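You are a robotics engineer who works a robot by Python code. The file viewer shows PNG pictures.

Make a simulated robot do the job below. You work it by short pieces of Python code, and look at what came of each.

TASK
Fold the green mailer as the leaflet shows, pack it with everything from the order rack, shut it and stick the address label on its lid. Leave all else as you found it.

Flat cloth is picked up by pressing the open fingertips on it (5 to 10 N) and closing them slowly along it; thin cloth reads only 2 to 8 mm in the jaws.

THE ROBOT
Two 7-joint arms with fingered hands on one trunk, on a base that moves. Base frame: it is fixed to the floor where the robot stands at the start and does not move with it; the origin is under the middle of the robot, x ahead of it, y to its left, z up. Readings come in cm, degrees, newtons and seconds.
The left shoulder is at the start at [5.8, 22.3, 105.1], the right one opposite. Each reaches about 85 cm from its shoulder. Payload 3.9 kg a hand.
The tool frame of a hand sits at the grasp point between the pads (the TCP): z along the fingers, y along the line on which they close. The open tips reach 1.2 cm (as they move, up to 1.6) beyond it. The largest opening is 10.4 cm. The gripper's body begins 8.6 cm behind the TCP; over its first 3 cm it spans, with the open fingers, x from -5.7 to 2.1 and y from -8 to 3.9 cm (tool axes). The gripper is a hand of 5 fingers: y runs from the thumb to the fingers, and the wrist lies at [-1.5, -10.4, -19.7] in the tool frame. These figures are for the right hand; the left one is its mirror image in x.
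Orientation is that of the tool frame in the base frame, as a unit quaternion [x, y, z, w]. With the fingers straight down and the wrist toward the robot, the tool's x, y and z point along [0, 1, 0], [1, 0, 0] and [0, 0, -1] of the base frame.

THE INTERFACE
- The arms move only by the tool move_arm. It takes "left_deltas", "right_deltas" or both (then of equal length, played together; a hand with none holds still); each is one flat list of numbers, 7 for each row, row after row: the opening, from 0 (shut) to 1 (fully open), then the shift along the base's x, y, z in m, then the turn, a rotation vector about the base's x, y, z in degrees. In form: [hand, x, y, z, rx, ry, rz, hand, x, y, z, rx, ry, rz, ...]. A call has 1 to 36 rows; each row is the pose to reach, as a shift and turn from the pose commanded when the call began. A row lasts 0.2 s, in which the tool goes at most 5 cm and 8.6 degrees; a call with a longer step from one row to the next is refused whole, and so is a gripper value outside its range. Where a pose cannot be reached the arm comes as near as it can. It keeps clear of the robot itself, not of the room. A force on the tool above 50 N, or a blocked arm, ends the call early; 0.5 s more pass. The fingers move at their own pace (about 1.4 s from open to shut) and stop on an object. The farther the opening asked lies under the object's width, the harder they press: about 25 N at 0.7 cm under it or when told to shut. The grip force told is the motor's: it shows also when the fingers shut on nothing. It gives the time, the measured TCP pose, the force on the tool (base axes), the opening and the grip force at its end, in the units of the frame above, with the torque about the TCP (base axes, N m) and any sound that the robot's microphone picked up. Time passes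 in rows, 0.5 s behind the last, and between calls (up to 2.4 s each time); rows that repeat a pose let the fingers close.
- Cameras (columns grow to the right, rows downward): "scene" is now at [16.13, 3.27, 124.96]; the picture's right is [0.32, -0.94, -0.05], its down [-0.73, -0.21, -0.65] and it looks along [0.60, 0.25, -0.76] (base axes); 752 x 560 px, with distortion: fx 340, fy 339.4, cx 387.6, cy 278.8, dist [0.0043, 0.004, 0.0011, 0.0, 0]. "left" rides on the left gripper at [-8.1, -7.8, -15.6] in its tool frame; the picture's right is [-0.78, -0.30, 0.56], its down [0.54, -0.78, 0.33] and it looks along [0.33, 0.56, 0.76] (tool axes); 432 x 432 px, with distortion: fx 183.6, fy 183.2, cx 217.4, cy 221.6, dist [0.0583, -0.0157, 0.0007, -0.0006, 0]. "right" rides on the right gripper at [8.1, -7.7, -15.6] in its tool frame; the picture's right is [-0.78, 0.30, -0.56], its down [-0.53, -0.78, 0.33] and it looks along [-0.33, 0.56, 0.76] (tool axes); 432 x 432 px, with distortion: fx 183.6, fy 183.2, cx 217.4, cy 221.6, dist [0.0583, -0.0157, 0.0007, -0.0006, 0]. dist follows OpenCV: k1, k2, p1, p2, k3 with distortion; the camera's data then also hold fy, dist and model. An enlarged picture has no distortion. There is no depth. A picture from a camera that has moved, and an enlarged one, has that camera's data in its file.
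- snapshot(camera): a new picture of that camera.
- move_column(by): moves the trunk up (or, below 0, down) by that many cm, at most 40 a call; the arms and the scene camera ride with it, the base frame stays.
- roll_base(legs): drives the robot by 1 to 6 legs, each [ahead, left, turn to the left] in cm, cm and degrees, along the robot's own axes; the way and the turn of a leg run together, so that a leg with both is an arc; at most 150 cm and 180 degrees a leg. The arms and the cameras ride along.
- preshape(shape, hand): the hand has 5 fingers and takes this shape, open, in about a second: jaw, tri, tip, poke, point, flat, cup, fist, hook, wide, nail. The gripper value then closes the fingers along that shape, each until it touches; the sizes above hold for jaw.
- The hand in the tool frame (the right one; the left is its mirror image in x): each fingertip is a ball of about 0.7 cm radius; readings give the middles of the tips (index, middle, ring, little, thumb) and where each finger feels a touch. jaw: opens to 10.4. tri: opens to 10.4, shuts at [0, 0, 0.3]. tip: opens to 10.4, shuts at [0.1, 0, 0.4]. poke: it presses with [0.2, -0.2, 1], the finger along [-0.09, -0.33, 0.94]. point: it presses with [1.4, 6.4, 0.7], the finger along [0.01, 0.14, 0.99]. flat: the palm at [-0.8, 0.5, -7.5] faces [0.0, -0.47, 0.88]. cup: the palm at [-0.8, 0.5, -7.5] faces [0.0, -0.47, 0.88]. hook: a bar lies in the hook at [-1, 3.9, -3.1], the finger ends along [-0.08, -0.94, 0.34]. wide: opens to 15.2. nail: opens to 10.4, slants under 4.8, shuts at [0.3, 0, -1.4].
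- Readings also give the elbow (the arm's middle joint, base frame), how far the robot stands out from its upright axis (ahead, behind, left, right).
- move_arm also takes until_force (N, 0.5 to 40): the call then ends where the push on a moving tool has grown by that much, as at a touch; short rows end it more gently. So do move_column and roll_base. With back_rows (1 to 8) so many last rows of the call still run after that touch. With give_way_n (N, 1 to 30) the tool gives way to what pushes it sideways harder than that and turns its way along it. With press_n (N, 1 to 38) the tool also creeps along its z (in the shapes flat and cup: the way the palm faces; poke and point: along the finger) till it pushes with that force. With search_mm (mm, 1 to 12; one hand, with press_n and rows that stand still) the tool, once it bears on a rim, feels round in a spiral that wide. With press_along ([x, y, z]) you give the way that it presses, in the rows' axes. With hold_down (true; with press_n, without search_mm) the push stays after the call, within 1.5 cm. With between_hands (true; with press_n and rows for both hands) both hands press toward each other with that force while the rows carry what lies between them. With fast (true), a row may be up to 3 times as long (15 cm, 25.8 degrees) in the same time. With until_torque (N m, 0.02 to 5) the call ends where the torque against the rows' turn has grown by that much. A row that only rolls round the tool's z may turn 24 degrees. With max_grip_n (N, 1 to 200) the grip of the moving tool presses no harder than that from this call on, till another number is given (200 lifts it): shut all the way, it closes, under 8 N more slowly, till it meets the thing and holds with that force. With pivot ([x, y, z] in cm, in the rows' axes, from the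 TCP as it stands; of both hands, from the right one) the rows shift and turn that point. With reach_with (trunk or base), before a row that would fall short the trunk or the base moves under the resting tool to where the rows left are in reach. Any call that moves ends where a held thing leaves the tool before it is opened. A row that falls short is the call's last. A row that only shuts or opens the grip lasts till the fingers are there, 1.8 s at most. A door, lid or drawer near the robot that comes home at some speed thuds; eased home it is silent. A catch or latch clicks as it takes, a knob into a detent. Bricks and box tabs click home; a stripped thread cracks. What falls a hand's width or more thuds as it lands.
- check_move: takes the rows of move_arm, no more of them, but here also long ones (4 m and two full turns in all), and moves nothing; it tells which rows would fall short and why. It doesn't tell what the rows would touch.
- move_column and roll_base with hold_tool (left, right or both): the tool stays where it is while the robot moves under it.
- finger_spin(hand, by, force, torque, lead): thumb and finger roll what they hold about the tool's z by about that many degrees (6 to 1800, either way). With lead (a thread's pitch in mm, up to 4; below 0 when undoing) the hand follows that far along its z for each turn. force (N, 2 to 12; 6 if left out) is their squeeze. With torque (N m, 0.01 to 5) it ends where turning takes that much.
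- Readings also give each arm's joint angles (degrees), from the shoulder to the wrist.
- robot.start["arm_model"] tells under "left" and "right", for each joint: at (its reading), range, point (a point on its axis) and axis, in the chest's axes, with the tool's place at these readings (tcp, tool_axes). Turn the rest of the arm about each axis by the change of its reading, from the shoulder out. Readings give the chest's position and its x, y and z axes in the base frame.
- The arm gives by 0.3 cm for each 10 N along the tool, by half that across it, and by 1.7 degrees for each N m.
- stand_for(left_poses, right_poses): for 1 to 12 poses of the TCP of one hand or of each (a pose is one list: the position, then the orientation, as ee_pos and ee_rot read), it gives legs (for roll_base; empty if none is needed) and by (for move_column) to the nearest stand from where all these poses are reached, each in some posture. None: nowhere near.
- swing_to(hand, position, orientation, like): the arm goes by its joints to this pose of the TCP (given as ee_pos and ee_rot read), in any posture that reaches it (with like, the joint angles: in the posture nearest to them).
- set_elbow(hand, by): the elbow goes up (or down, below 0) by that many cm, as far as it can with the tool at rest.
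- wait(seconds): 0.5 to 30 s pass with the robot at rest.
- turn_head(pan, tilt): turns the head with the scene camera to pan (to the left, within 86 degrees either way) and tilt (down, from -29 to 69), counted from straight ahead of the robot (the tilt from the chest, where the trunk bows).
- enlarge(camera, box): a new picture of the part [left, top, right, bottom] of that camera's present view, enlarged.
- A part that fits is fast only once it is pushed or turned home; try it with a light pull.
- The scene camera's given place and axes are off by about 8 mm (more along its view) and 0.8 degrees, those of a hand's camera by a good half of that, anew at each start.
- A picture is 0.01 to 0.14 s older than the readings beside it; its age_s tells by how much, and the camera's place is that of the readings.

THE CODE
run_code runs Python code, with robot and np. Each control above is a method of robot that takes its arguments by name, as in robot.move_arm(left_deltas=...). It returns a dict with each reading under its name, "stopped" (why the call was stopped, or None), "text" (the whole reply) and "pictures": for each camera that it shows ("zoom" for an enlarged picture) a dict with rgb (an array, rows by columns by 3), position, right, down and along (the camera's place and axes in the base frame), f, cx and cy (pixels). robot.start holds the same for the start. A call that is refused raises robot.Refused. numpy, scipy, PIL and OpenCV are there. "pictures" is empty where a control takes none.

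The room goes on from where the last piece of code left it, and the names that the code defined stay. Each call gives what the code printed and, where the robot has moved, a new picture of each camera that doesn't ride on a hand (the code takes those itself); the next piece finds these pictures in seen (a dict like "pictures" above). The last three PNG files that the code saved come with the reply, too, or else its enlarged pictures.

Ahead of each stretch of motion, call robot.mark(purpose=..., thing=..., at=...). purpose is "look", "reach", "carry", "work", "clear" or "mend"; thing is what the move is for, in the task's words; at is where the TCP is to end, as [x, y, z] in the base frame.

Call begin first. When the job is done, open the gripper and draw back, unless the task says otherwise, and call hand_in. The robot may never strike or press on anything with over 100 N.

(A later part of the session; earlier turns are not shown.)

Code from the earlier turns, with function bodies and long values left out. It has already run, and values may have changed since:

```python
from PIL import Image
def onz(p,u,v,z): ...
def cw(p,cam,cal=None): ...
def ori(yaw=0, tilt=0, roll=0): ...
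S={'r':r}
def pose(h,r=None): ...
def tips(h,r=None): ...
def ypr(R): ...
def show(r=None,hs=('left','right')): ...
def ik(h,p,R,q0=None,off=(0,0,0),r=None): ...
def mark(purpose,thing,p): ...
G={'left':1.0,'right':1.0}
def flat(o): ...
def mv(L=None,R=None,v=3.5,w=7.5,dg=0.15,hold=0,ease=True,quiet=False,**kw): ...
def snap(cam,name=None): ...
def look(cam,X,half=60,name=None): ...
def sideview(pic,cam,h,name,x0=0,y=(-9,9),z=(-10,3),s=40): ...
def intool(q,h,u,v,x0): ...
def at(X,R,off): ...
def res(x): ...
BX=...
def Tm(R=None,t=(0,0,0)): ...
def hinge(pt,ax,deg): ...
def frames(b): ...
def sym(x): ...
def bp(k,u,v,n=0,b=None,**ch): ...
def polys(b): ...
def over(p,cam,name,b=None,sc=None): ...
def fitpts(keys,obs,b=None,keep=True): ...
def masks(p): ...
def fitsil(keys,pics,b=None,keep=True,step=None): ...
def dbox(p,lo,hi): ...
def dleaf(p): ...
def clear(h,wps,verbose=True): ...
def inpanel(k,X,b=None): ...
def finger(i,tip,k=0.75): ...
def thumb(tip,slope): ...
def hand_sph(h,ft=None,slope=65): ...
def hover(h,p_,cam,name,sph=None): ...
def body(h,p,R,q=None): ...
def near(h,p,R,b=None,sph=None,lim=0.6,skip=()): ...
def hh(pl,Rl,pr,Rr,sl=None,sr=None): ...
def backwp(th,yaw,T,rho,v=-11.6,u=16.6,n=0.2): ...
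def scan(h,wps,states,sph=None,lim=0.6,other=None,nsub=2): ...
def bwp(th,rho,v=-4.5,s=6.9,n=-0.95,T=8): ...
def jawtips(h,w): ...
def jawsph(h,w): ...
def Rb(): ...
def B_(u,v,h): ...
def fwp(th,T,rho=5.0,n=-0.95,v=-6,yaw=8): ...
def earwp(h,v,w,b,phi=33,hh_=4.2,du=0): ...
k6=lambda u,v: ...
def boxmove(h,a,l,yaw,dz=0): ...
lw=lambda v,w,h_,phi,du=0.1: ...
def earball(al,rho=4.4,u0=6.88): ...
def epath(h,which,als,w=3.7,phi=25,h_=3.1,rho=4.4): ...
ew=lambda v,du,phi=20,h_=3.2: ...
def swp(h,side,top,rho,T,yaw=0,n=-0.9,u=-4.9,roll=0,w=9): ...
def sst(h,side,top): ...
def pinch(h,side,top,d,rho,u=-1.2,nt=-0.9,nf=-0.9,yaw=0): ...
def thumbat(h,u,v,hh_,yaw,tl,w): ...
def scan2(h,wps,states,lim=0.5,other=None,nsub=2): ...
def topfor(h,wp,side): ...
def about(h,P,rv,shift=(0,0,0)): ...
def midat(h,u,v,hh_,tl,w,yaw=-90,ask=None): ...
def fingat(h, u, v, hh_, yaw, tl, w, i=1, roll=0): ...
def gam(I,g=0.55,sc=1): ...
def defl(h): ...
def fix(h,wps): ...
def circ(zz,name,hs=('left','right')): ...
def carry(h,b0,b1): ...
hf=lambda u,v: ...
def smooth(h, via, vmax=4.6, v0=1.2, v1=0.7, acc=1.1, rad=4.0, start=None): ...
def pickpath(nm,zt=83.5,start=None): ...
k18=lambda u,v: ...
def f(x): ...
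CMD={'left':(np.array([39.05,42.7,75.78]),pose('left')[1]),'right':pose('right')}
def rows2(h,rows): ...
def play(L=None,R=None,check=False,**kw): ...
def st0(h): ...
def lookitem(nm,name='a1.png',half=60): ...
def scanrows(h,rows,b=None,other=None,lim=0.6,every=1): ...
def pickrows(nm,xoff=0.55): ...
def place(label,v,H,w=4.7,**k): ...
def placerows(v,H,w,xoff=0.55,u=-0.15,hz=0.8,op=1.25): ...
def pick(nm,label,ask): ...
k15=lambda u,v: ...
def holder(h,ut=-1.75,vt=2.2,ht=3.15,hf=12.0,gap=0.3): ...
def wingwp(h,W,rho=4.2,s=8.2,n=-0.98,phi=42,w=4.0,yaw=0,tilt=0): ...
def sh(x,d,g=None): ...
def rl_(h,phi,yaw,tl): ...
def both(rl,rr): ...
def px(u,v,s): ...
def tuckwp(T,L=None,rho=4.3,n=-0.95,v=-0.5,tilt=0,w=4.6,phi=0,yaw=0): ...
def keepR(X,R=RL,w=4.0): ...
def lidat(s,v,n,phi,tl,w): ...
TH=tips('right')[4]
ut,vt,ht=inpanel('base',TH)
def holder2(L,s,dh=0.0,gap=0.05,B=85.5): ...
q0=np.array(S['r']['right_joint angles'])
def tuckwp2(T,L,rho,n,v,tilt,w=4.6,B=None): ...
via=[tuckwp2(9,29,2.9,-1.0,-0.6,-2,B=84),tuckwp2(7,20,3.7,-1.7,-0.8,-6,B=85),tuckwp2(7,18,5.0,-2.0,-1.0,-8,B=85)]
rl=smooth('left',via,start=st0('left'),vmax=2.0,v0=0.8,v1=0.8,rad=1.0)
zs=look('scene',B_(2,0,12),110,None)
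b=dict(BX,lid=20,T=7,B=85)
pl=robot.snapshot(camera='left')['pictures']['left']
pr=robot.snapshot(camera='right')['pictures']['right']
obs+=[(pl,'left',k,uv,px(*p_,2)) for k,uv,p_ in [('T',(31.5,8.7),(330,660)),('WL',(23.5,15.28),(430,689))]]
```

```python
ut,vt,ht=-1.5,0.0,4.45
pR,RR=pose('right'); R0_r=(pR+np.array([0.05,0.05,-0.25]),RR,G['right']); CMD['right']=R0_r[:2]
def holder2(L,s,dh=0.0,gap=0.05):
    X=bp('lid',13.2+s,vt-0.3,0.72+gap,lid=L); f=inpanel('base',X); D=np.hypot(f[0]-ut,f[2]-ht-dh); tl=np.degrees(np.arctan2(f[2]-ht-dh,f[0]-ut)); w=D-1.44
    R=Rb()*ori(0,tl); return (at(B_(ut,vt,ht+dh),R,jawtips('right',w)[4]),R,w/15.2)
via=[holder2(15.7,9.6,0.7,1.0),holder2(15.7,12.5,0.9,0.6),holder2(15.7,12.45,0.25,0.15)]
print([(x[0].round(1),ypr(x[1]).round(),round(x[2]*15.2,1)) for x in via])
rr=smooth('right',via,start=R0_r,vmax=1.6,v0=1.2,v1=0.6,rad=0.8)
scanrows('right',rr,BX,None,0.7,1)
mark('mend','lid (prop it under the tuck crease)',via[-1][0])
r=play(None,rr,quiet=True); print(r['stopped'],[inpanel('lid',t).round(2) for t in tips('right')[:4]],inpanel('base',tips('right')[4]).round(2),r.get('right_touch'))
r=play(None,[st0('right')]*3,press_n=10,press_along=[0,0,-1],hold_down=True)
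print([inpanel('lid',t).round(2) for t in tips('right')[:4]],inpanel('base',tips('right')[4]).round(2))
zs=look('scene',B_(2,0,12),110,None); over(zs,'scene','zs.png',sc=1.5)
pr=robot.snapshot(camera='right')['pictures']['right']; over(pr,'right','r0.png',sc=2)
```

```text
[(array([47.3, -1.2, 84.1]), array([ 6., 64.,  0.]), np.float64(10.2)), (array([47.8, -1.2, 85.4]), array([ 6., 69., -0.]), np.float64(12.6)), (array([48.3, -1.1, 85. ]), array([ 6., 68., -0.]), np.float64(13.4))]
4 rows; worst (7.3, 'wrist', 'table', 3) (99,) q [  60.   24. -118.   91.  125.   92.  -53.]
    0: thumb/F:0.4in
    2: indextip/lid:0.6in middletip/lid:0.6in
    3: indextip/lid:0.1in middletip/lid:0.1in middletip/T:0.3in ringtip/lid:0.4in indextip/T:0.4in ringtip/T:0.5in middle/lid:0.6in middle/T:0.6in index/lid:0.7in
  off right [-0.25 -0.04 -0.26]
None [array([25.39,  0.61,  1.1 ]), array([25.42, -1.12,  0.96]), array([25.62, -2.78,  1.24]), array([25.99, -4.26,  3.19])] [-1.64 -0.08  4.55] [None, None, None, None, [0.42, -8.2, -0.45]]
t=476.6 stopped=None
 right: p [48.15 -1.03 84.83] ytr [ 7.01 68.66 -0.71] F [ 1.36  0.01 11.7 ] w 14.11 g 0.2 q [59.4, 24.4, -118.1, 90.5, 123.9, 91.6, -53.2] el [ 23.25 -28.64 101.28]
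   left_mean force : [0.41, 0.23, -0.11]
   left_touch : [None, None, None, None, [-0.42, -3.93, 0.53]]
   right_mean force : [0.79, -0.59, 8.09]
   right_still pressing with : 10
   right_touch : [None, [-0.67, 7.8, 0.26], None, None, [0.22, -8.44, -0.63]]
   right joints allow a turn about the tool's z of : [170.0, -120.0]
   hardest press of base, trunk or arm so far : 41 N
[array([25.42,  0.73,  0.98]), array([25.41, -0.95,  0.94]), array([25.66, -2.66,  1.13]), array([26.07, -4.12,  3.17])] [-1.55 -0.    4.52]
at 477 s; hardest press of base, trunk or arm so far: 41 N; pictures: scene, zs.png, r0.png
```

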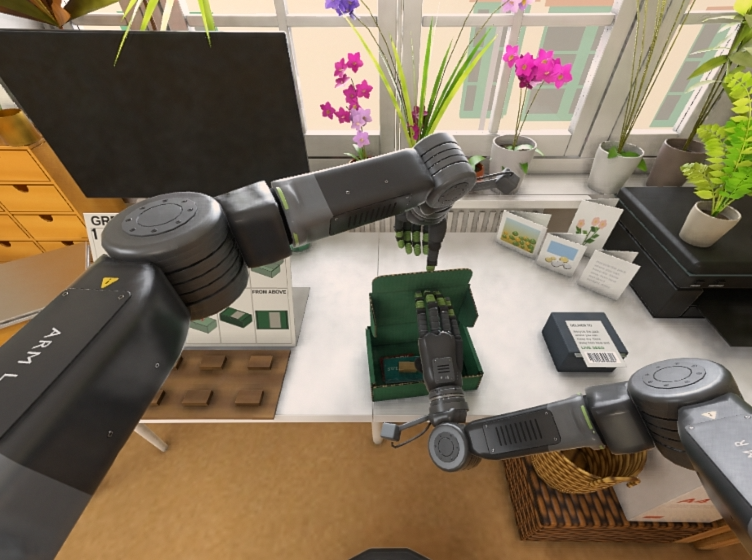

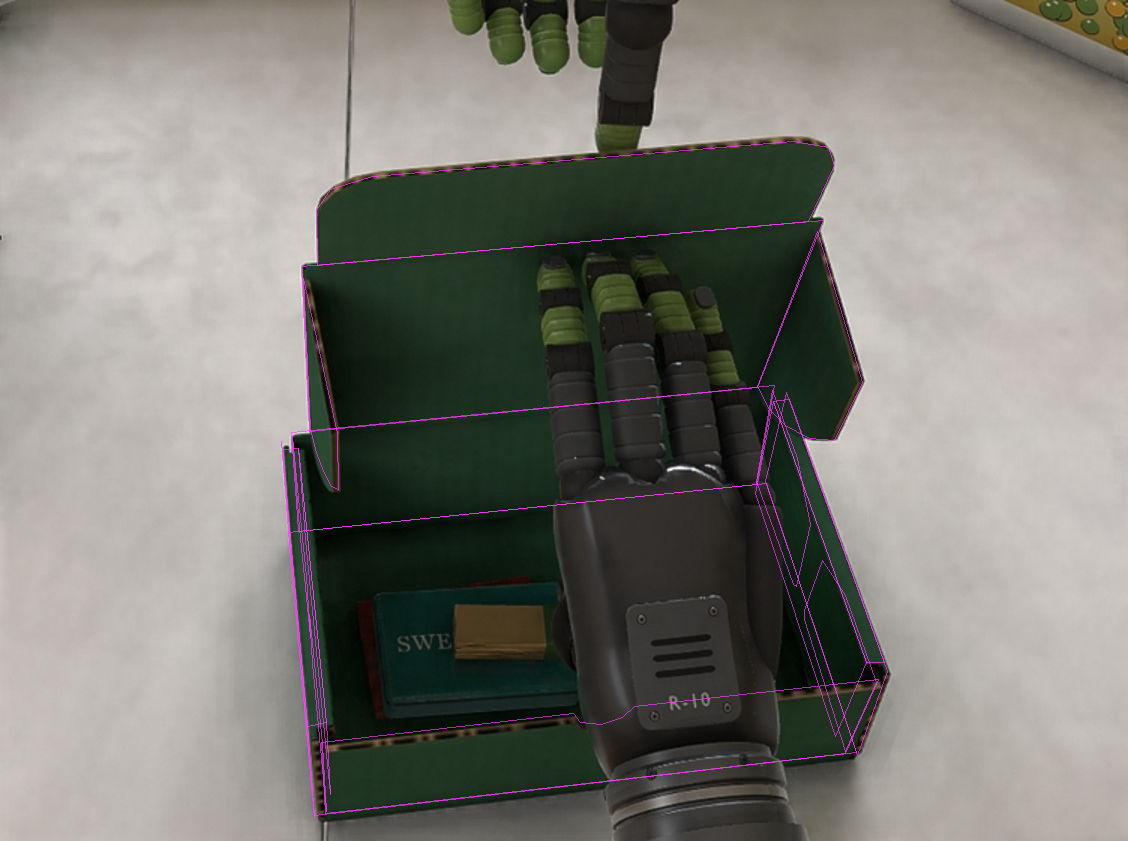

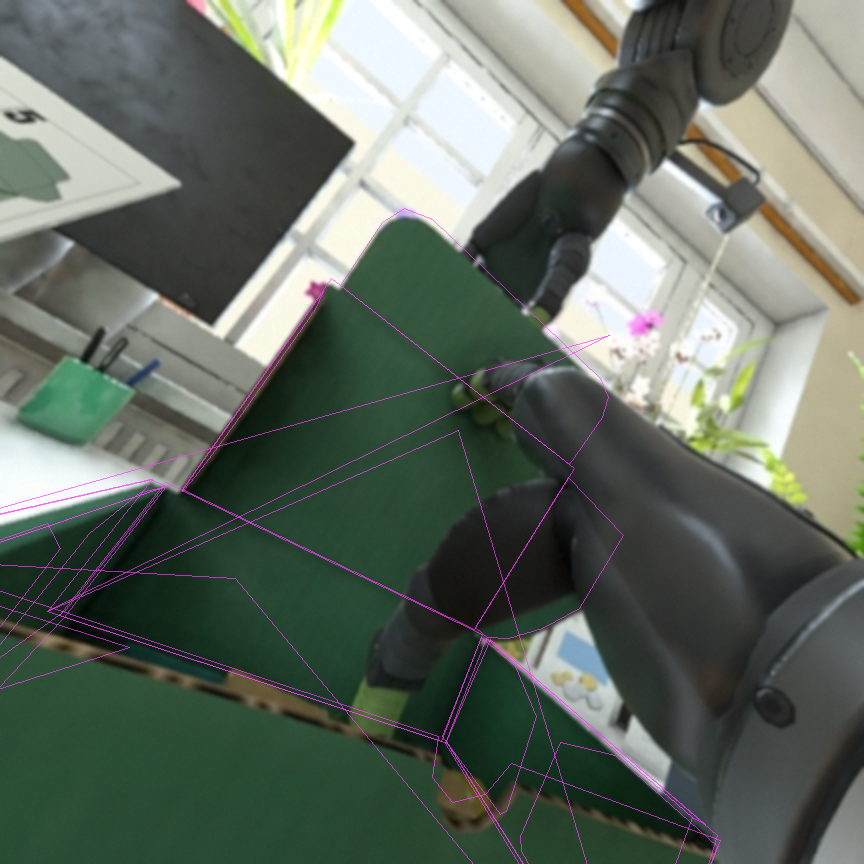

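```python
pR,RR=pose('right'); sp=hand_sph('right',slope=112)
for T in (60,70,80): print(T,near('right',pR,RR,dict(BX,lid=17,T=T),sp,0.6))
def tk(T,L=17.2,v=-0.9):
    tl=np.interp(T,[4,80],[-8,4]); rho=5.1-0.72*np.radians((T-4)-(tl+8))
    return tuckwp2(T,L,rho,-0.95,v,tl)
arc=[tk(4,16.8,-1.2),tk(14,17.5,-1.2),tk(27,17.5,-1.2),tk(42,17.5,-1.2)]
ra=smooth('left',arc,start=st0('left'),vmax=0.8,v0=0.5,v1=0.5,rad=0.3)
mark('work','tuck flap of the lid',arc[-1][0])
r=play(ra,None,until_force=12); show()
b=dict(BX,T=42,lid=17.5)
zs=look('scene',B_(2,0,12),110,None); over(zs,'scene','zs.png',b,sc=1.5)
pl=robot.snapshot(camera='left')['pictures']['left']; over(pl,'left','l0.png',b,sc=2)
```

```text
60 middle/T:-0.1in indextip/lid:-0.0in middletip/lid:-0.0in ringtip/lid:0.1in ringtip/T:0.2in index/T:0.3in indextip/T:0.3in middletip/T:0.3in ring/T:0.3in index/lid:0.5in middle/lid:0.5in
70 middle/T:-0.5in index/T:-0.1in indextip/lid:-0.0in middletip/lid:-0.0in ringtip/lid:0.1in ring/T:0.1in ringtip/T:0.1in indextip/T:0.3in middletip/T:0.3in littletip/T:0.4in index/lid:0.5in middle/lid:0.5in
80 middle/T:-0.8out index/T:-0.5in ring/T:-0.4in littletip/T:-0.1in indextip/lid:-0.0in middletip/lid:-0.0in ringtip/T:0.0in ringtip/lid:0.1in little/T:0.1in indextip/T:0.2in middletip/T:0.2in index/lid:0.5in middle/lid:0.5in
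t=479.4 stopped=None
 left: p [50.81 -2.1  96.84] ytr [ 6.82 -1.97  0.08] F [ 4.34 -0.15  2.7 ] w 4.61 g 0.0 q [90.6, 1.6, -90.8, 76.1, 54.1, -84.3, 83.6] el [ 31.07  27.08 117.55]
   left_touch : [None, None, None, None, [-0.24, -3.3, 1.19]]
   right_still pressing with : 10
   right_touch : [None, [-0.84, 7.66, 0.24], None, None, [-0.22, -8.87, -1.32]]
   left joints allow a turn about the tool's z of : [120.0, -60.0]
   hardest press of base, trunk or arm so far : 41 N
  off left [ 0.28 -0.02  0.3 ]
t=479.4 stopped=None
 left: p [50.81 -2.1  96.84] ytr [ 6.82 -1.97  0.08] F [ 4.34 -0.15  2.7 ] w 4.61 g 0.0 q [90.6, 1.6, -90.8, 76.1, 54.1, -84.3, 83.6] el [ 31.07  27.08 117.55]
 right: p [47.75 -1.15 84.94] ytr [ 7.25 68.63 -1.07] F [-8.98 -3.17 10.  ] w 14.24 g 0.0 q [59.3, 24.8, -118.2, 91.7, 123.6, 92.0, -53.9] el [ 22.92 -28.72 101.36]
   left_touch : [None, None, None, None, [-0.24, -3.3, 1.19]]
   right_still pressing with : 10
   right_touch : [None, [-0.84, 7.66, 0.24], None, None, [-0.22, -8.87, -1.32]]
   left joints allow a turn about the tool's z of : [120.0, -60.0]
   hardest press of base, trunk or arm so far : 41 N
at 480 s; hardest press of base, trunk or arm so far: 41 N; pictures: scene, zs.png, l0.png
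```

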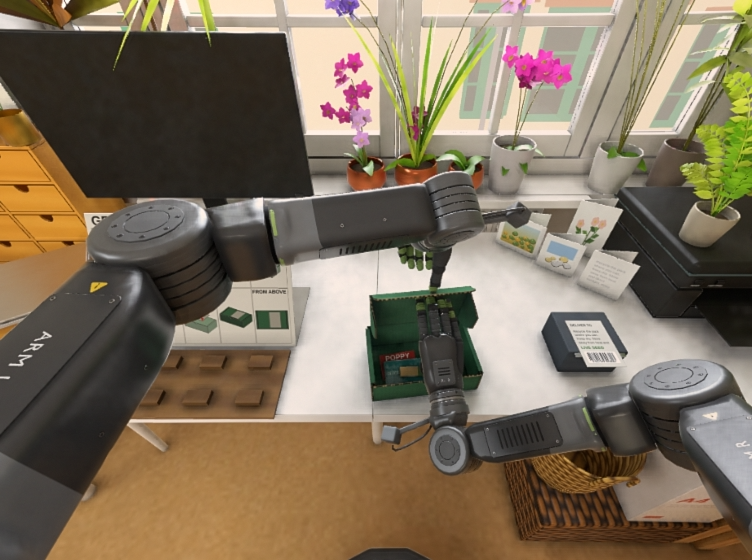

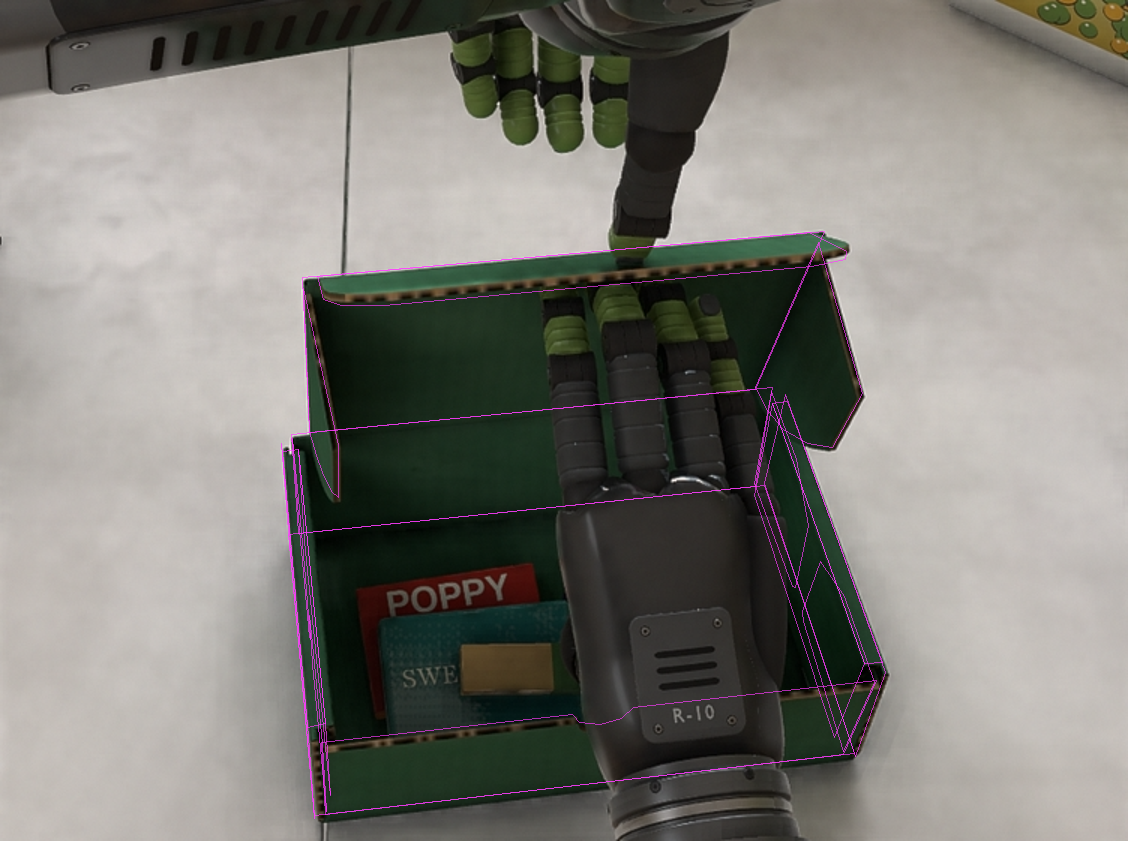

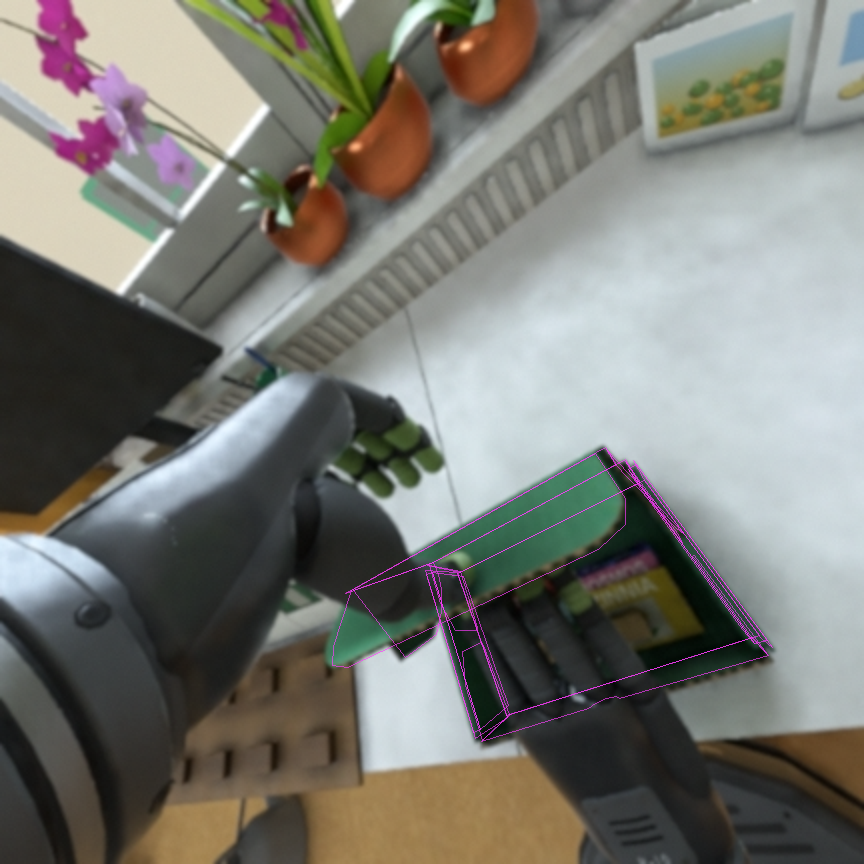

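```python
arc=[tk(52,17.5,-1.2),tk(61,17.5,-1.2),tk(70,17.5,-1.2)]
ra=smooth('left',arc,start=st0('left'),vmax=0.8,v0=0.5,v1=0.5,rad=0.3)
mark('work','tuck flap of the lid',arc[-1][0])
r=play(ra,None,until_force=7); show()
b=dict(BX,T=65,lid=17.5)
zs=look('scene',B_(2,0,12),110,None); over(zs,'scene','zs.png',b,sc=1.5)
pl=robot.snapshot(camera='left')['pictures']['left']; over(pl,'left','l0.png',b,sc=2)
print([inpanel('lid',t,b).round(2) for t in tips('right')[:4]],inpanel('base',tips('right')[4]).round(2), inpanel('T',tips('left')[4],b).round(2))
```

```text
t=481.9 stopped=stopped in row 4 (left hand): the force on the tool changed by as much as was asked; the commanded pose now lies on the row's line, as far along as the tool got
 left: p [49.98 -2.21 95.79] ytr [ 7.08  1.9  -0.4 ] F [5.09 0.99 6.3 ] w 4.6 g 0.0 q [90.0, 2.5, -93.5, 80.9, 49.9, -84.0, 89.2] el [ 30.79  27.35 117.22]
   left_touch : [None, None, None, None, [-0.38, -3.29, 1.16]]
   right_still pressing with : 10
   right_touch : [None, [-1.08, 8.34, -2.11], None, None, [-0.17, -8.8, -1.42]]
   left joints allow a turn about the tool's z of : [130.0, -60.0]
   hardest press of base, trunk or arm so far : 41 N
   stopped in row 4 (left hand) : the force on the tool changed by as much as was asked; the commanded pose now lies on the row's line, as far along as the tool got
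t=481.9 stopped=stopped in row 4 (left hand): the force on the tool changed by as much as was asked; the commanded pose now lies on the row's line, as far along as the tool got
 left: p [49.98 -2.21 95.79] ytr [ 7.08  1.9  -0.4 ] F [5.09 0.99 6.3 ] w 4.6 g 0.0 q [90.0, 2.5, -93.5, 80.9, 49.9, -84.0, 89.2] el [ 30.79  27.35 117.22]
 right: p [47.7  -1.01 84.85] ytr [ 7.1  67.58 -0.65] F [-9.97 -3.7   9.4 ] w 14.18 g 0.0 q [59.2, 24.9, -118.1, 92.0, 124.5, 91.3, -54.0] el [ 23.04 -28.9  101.27]
   left_touch : [None, None, None, None, [-0.38, -3.29, 1.16]]
   right_still pressing with : 10
   right_touch : [None, [-1.08, 8.34, -2.11], None, None, [-0.17, -8.8, -1.42]]
   left joints allow a turn about the tool's z of : [130.0, -60.0]
   hardest press of base, trunk or arm so far : 41 N
   stopped in row 4 (left hand) : the force on the tool changed by as much as was asked; the commanded pose now lies on the row's line, as far along as the tool got
[array([25.5 ,  0.81,  0.9 ]), array([25.23, -0.91,  0.84]), array([25.74, -2.58,  1.03]), array([26.55, -4.  ,  2.99])] [-3.4  -0.04  4.02] [30.47 -1.31 -1.63]
at 483 s; hardest press of base, trunk or arm so far: 41 N; pictures: scene, zs.png, l0.png
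```

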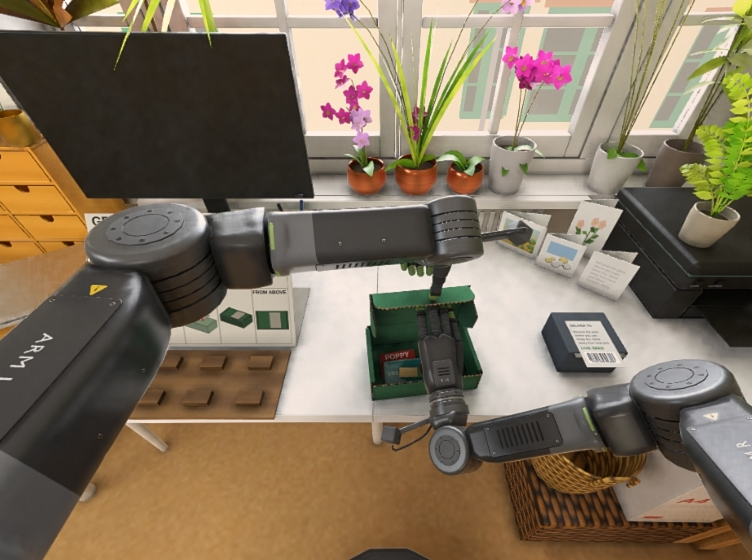

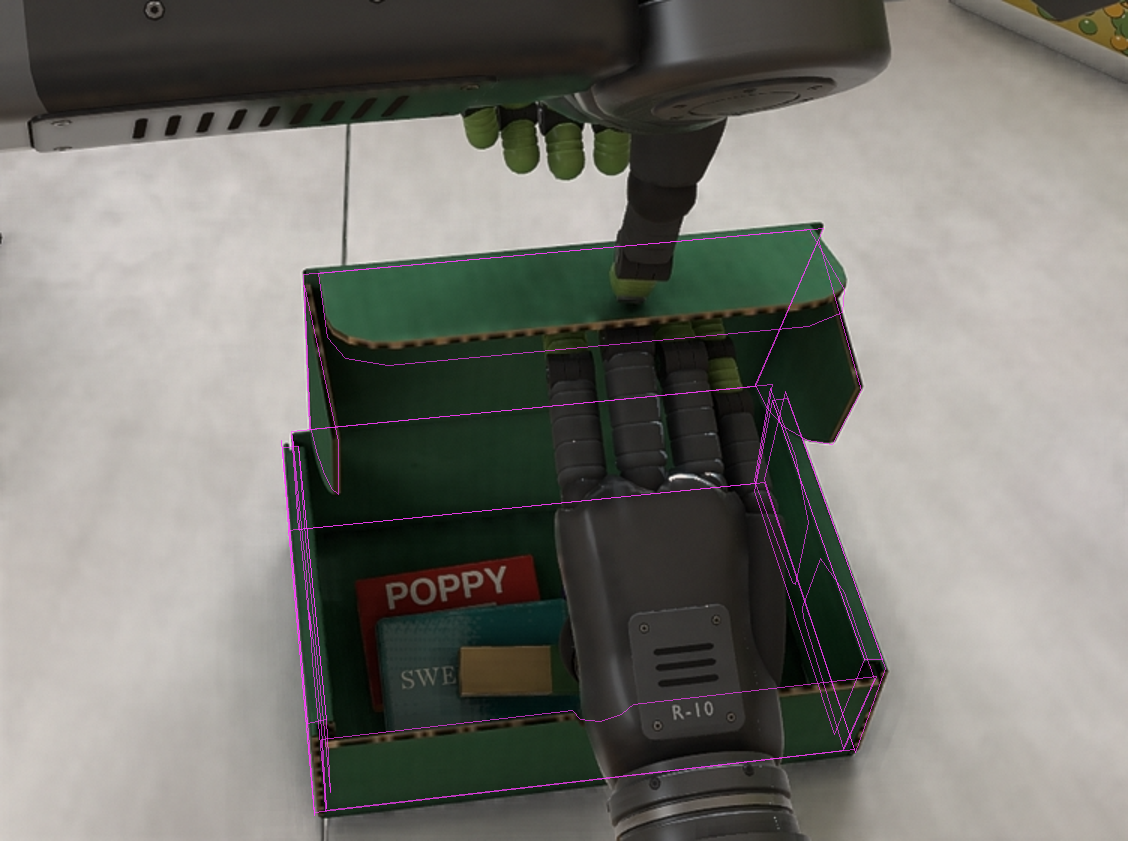

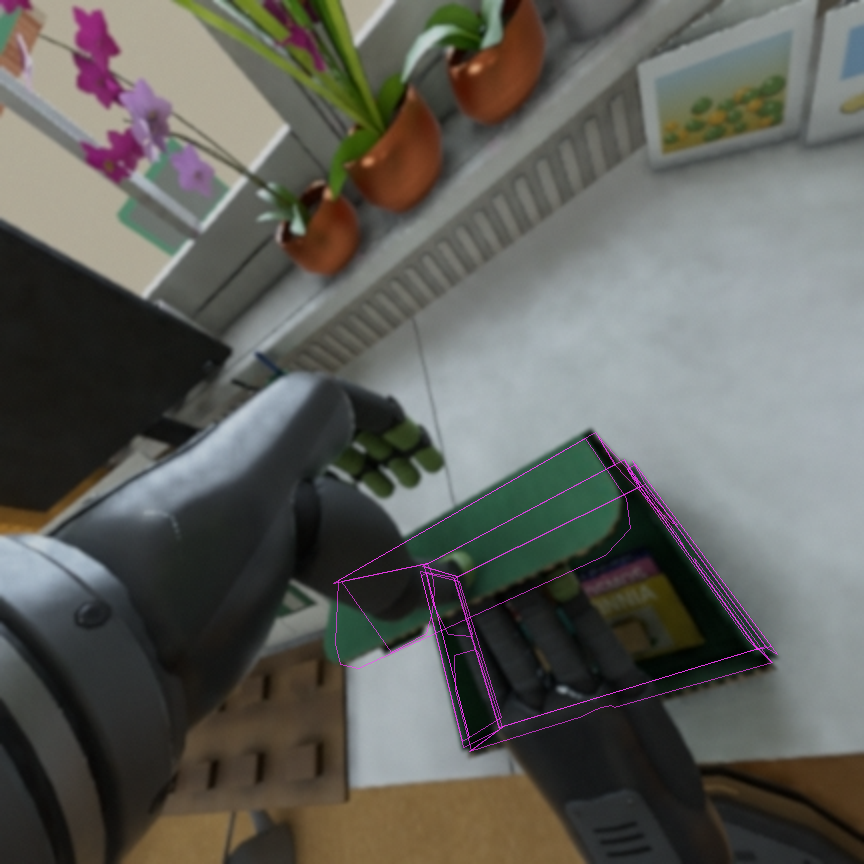

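```python
q=cw(zs,'scene')
def uvh(p_,h,s=1.5,q=q): return inpanel('base',onz(q,*px(*p_,s),73.7+h)).round(2)
print('bundle',uvh((461,647),3.55),uvh((551,646),3.55),uvh((461,696),3.55),uvh((551,693),3.55))
print('tin rear',uvh((382,618),2.4),uvh((560,600),2.4),'poppy rear',uvh((357,579),1.15),uvh((532,556),1.15))
obs=[(zs,'scene',k,uv,px(*p_,1.5)) for k,uv,p_ in [('OL',(-6.85,11),(319,814)),('OR',(-6.85,-11),(852,753)),('OR',(-6.85,-17.4),(886,671)),('WR',(23.5,-15.28),(861,385)),('WR',(18.8,-15.28),(833,441)),('lid',(26.25,9.78),(305,271)),('lid',(26.25,-9.78),(821,225)),('T',(32.1,7.3),(380,348)),('T',(32.1,-7.3),(805,306))]]
fitpts(['a','l','yaw','lid','T'],obs)
ql=cw(pl,'left'); Image.fromarray(look('left',B_(-3,-4,2),45)['rgb']).resize((864,864)).save('zl.png')
```

```text
bundle [-2.24  4.56  3.55] [-2.63  0.96  3.55] [-4.4   4.88  3.55] [-4.7   1.34  3.55]
tin rear [0.21 7.5  2.4 ] [ 0.16 -0.01  2.4 ] poppy rear [3.05 8.27 1.15] [3.29 0.56 1.15]
{'a': 46.38, 'l': -1.3, 'yaw': 6.43, 'lid': 16.55, 'T': 60.4} res [-3.  1.  2.  0. -1. -1. -0.  1. -1.  1. -2. -1.  0. -1.  4. -1.  2.  1.]
at 485 s; hardest press of base, trunk or arm so far: 41 N; pictures: zl.png
```

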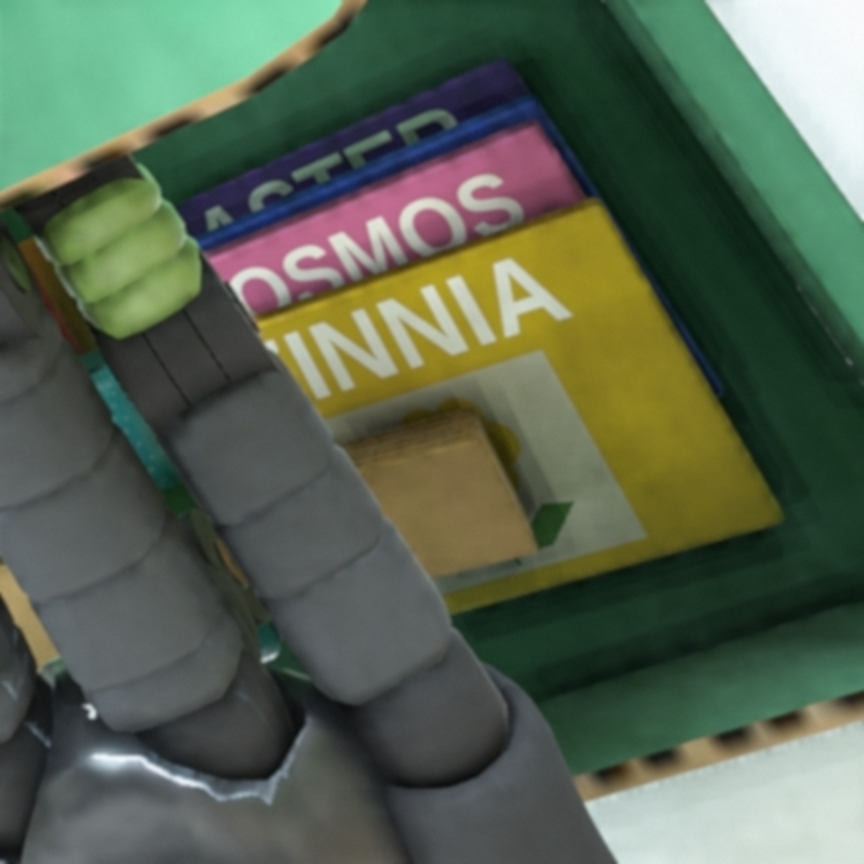

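```python
zl=look('left',B_(-3,-4,2),45); ql=cw(zl,'left')
for n_,p_,h in (('zinnia fr',(782,520),2.25),('zinnia rr',(598,200),2.25),('zinnia front',(450,612),2.25),('tin front',(270,648),2.4),('tin rear',(88,358),2.4),('bundle fr',(537,550),3.55),('bundle rr',(480,430),3.55),('floor/front wall',(700,655),0),('wall top',(720,745),6.45)):
    print(n_,uvh(p_,h,2,ql))
Image.fromarray(zl['rgb']).resize((864,864)).save('zl.png')
zs2=look('scene',B_(-3,4,2),40); Image.fromarray(zs2['rgb']).save('zs2.png')
# tin size from the earlier picture
```

```text
zinnia fr [-5.46 -7.89  2.25]
zinnia rr [-0.73 -8.11  2.25]
zinnia front [-5.22 -2.95  2.25]
tin front [-4.89 -0.12  2.4 ]
tin rear [0.   0.68 2.4 ]
bundle fr [-4.83 -4.76  3.55]
bundle rr [-3.16 -4.89  3.55]
floor/front wall [-6.79 -5.68  0.  ]
wall top [-7.36 -5.98  6.45]
at 487 s; hardest press of base, trunk or arm so far: 41 N; pictures: zl.png, zs2.png
```

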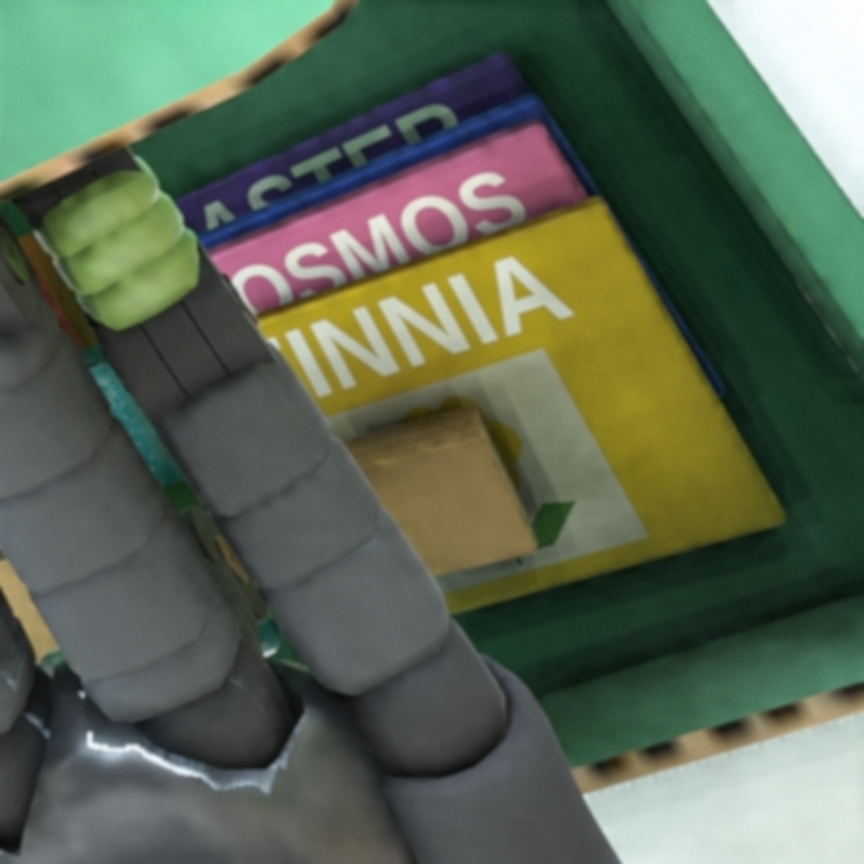

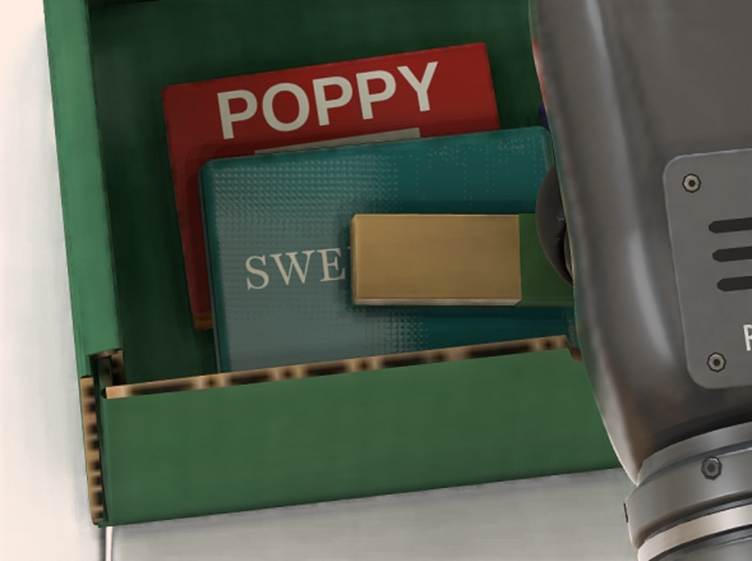

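```python
def holder3(ut,ht,L,s,gap=0.2,vt=0.0):
    X=bp('lid',13.2+s,vt-0.3,0.72+gap,lid=L); f=inpanel('base',X); D=np.hypot(f[0]-ut,f[2]-ht); tl=np.degrees(np.arctan2(f[2]-ht,f[0]-ut)); w=D-1.44
    R=Rb()*ori(0,tl); return (at(B_(ut,vt,ht),R,jawtips('right',w)[4]),R,w/15.2)
q0=np.array(S['r']['right_joint angles'])
for ut_,s_ in ((-3.55,9.5),(-3.55,8.5),(-3.55,7.5),(-2,9),(-2,8),(-1,9)):
    p,R,g=holder3(ut_,4.2,16.5,s_); q,e,_=ik('right',p,R,q0); print(ut_,s_,p.round(1),ypr(R).round(),round(g*15.2,1),q.round(),round(e,1))
    for T in (75,85,95): print('    T',T,' '.join(x for x in near('right',p,R,dict(BX,lid=17.5,T=T),jawsph('right',g*15.2),0.9).split() if '/lid' not in x))
```

```text
-3.55 9.5 [47.1 -1.2 83.3] [ 6. 55.  0.] 12.4 [  62.   27. -117.   99.  136.   85.  -59.] 0.0
    T 75 middle/T:0.6in thumb/F:0.9in
    T 85 middle/T:-0.1in ring/T:0.5in index/T:0.6in thumb/F:0.9in
    T 95 middle/T:-0.7in ring/T:-0.3in index/T:-0.2in little/T:0.5in thumb/F:0.9in
-3.55 8.5 [47.1 -1.2 83. ] [ 6. 52. -0.] 11.7 [  62.   28. -116.  100.  139.   83.  -60.] 0.0
    T 75 thumb/F:0.8in
    T 85 middle/T:0.6in thumb/F:0.8in
    T 95 middle/T:-0.1in ring/T:0.2in index/T:0.3in thumb/F:0.8in
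-3.55 7.5 [47.  -1.2 82.6] [ 6. 49.  0.] 11.1 [  64.   28. -116.  101.  143.   81.  -61.] 0.0
    T 75 thumb/F:0.8in
    T 85 thumb/F:0.8in
    T 95 middle/T:0.3in index/T:0.7in ring/T:0.7in thumb/F:0.8in
-2 9 [47.6 -1.2 83.3] [ 6. 59.  0.] 11.2 [  60.   26. -117.   95.  132.   86.  -56.] 0.0
    T 75 
    T 85 middle/T:0.5in
    T 95 middle/T:-0.2in ring/T:0.1in index/T:0.2in
-2 8 [47.6 -1.2 82.9] [ 6. 56. -0.] 10.5 [  61.   27. -117.   97.  135.   85.  -57.] 0.0
    T 75 
    T 85 
    T 95 middle/T:0.3in ring/T:0.6in index/T:0.8in
-1 9 [48.  -1.1 83.4] [ 6. 63. -0.] 10.7 [  59.   25. -118.   91.  128.   88.  -54.] 0.0
    T 75 
    T 85 middle/T:0.6in
    T 95 middle/T:-0.1in index/T:0.4in ring/T:0.4in
at 487 s; hardest press of base, trunk or arm so far: 41 N; pictures: none, as the robot has not moved
```

```python
pR,RR=pose('right'); R0_r=(pR+np.array([0.35,0.12,-0.3]),RR,G['right']); CMD['right']=R0_r[:2]
pL,RL=pose('left'); L0=(pL+np.array([-0.3,-0.05,-0.35]),RL,G['left']); CMD['left']=L0[:2]
rl=[tk(55,17,-1.2),tk(44,16.6,-1.2),tk(34,16.3,-1.2)]
via=[holder3(-3.5,5.0,16.3,11.0,1.0),holder3(-3.55,5.0,16.3,9.5,0.7),holder3(-3.55,4.45,16.3,9.3,0.2)]
rr=[R0_r]+smooth('right',via,start=R0_r,vmax=1.2,v0=0.9,v1=0.5,rad=0.5); rr+=[rr[-1]]
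scanrows('right',rr,dict(BX,T=40,lid=16.3),None,0.5,1)
mark('work','lid (lower the prop)',via[-1][0])
r=play(rl,rr); print([inpanel('lid',t).round(2) for t in tips('right')[:4]],inpanel('base',tips('right')[4]).round(2))
zs=look('scene',B_(2,0,12),110,None); over(zs,'scene','zs.png',dict(BX,T=36,lid=16.3),sc=1.5)
```

```text
6 rows; worst (7.3, 'wrist', 'table', 0) (99,) q [  62.   28. -116.  100.  137.   84.  -59.]
    0: indextip/lid:0.2in middletip/lid:0.2in ringtip/lid:0.5in
    1: middletip/lid:0.5in
    3: middletip/lid:0.4in indextip/lid:0.5in
    4: middletip/lid:0.1in indextip/lid:0.2in middle/lid:0.4in ringtip/lid:0.4in
    5: middletip/lid:0.1in indextip/lid:0.2in middle/lid:0.4in ringtip/lid:0.4in
t=488.8 stopped=None
 left: p [51.52 -1.86 96.98] ytr [ 5.85 -3.56  0.79] F [ 0.61 -0.39 -0.6 ] w 4.57 g 0.0 q [90.9, 1.3, -90.6, 73.5, 56.2, -83.3, 80.1] el [ 31.07  26.63 117.78]
 right: p [47.09 -1.49 83.24] ytr [ 6.76 55.09 -0.31] F [ 0.01 -0.32  0.3 ] w 12.27 g 0.1 q [60.9, 28.6, -115.6, 99.9, 135.1, 84.4, -59.4] el [ 22.84 -31.01 101.98]
   right_touch : [None, None, None, None, [0.5, -7.49, 0.22]]
   left joints allow a turn about the tool's z of : [110.0, -50.0]
   right joints allow a turn about the tool's z of : [160.0, -120.0]
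   hardest press of base, trunk or arm so far : 41 N
  off left [ 0.21  0.1  -0.1 ]
  off right [ 0.01 -0.27 -0.18]
[array([22.32,  0.38,  1.07]), array([22.21, -1.41,  0.92]), array([22.59, -3.09,  1.11]), array([23.5 , -4.51,  2.76])] [-3.46 -0.13  4.11]
at 489 s; hardest press of base, trunk or arm so far: 41 N; pictures: scene, zs.png
```

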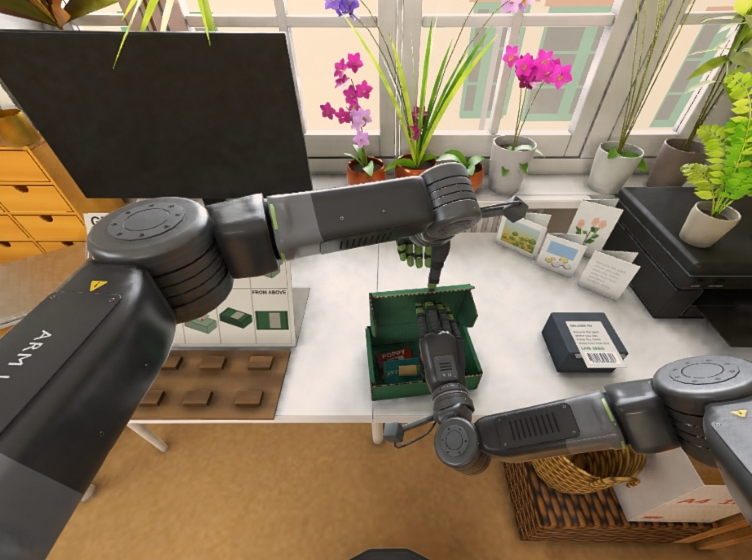

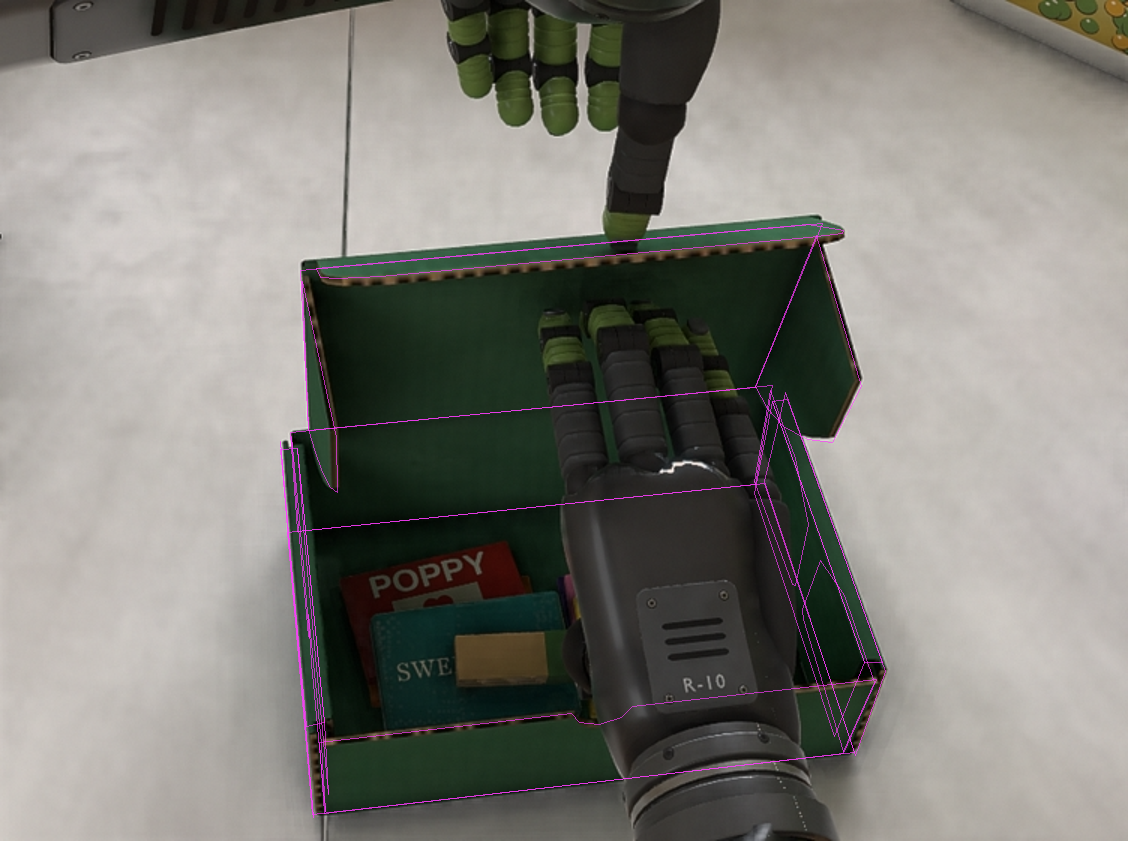

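```python
mark('work','green mailer (hold it down)',pose('right')[0])
r=play(None,[st0('right')]*3,press_n=6,press_along=[0,0,-1],hold_down=True,quiet=True)
print(r['stopped'],[inpanel('lid',t).round(2) for t in tips('right')[:3]],inpanel('base',tips('right')[4]).round(2), inpanel('T',tips('left')[4],dict(BX,T=37,lid=15.5)).round(2))
def tk2(T,L,v=-1.2):
    tl=np.interp(T,[37,90],[-3,10]); rho=4.75-0.72*np.radians((T-37)-(tl+3))
    return tuckwp2(T,L,rho,-0.9,v,tl)
arc=[tk2(40,16.8),tk2(52,18),tk2(64,18.5),tk2(76,18.5),tk2(90,18.5)]
ra=smooth('left',arc,start=st0('left'),vmax=0.8,v0=0.5,v1=0.5,rad=0.3)
mark('work','tuck flap of the lid',arc[-1][0])
r=play(ra,None,until_force=10); show()
b=dict(BX,T=85,lid=18.5)
zs=look('scene',B_(2,0,12),110,None); over(zs,'scene','zs.png',b,sc=1.5)
pl=robot.snapshot(camera='left')['pictures']['left']; over(pl,'left','l0.png',b,sc=2)
pr=robot.snapshot(camera='right')['pictures']['right']; over(pr,'right','r0.png',b,sc=2)
```

```text
None [array([21.89,  0.42,  1.14]), array([21.78, -1.37,  0.99]), array([22.16, -3.05,  1.19])] [-3.49 -0.25  3.89] [30.94 -1.07 -0.8 ]
t=492.6 stopped=None
 left: p [49.49 -2.1  93.56] ytr [5.95 9.61 0.48] F [-1.27  0.28  5.1 ] w 4.63 g 0.0 q [88.7, 2.6, -98.8, 86.7, 40.5, -84.5, 96.7] el [ 31.    27.41 116.41]
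   left_touch : [None, None, None, None, [-0.28, -3.5, 1.21]]
   right_still pressing with : 6
   right_touch : [[1.05, 7.06, 0.43], [-1.15, 7.17, 0.3], None, None, [-0.03, -6.26, -3.6]]
   left joints allow a turn about the tool's z of : [150.0, -70.0]
   hardest press of base, trunk or arm so far : 41 N
  off left [0.34 0.1  0.07]
t=492.6 stopped=None
 left: p [49.49 -2.1  93.56] ytr [5.95 9.61 0.48] F [-1.27  0.28  5.1 ] w 4.63 g 0.0 q [88.7, 2.6, -98.8, 86.7, 40.5, -84.5, 96.7] el [ 31.    27.41 116.41]
 right: p [47.24 -1.46 82.34] ytr [ 6.51 55.11 -0.18] F [3.51 1.98 3.5 ] w 12.34 g 0.0 q [59.8, 27.8, -115.5, 97.5, 134.2, 84.0, -58.2] el [ 22.92 -30.2  101.9 ]
   left_touch : [None, None, None, None, [-0.28, -3.5, 1.21]]
   right_still pressing with : 6
   right_touch : [[1.05, 7.06, 0.43], [-1.15, 7.17, 0.3], None, None, [-0.03, -6.26, -3.6]]
   left joints allow a turn about the tool's z of : [150.0, -70.0]
   hardest press of base, trunk or arm so far : 41 N
at 493 s; hardest press of base, trunk or arm so far: 41 N; pictures: scene, zs.png, l0.png, r0.png
```

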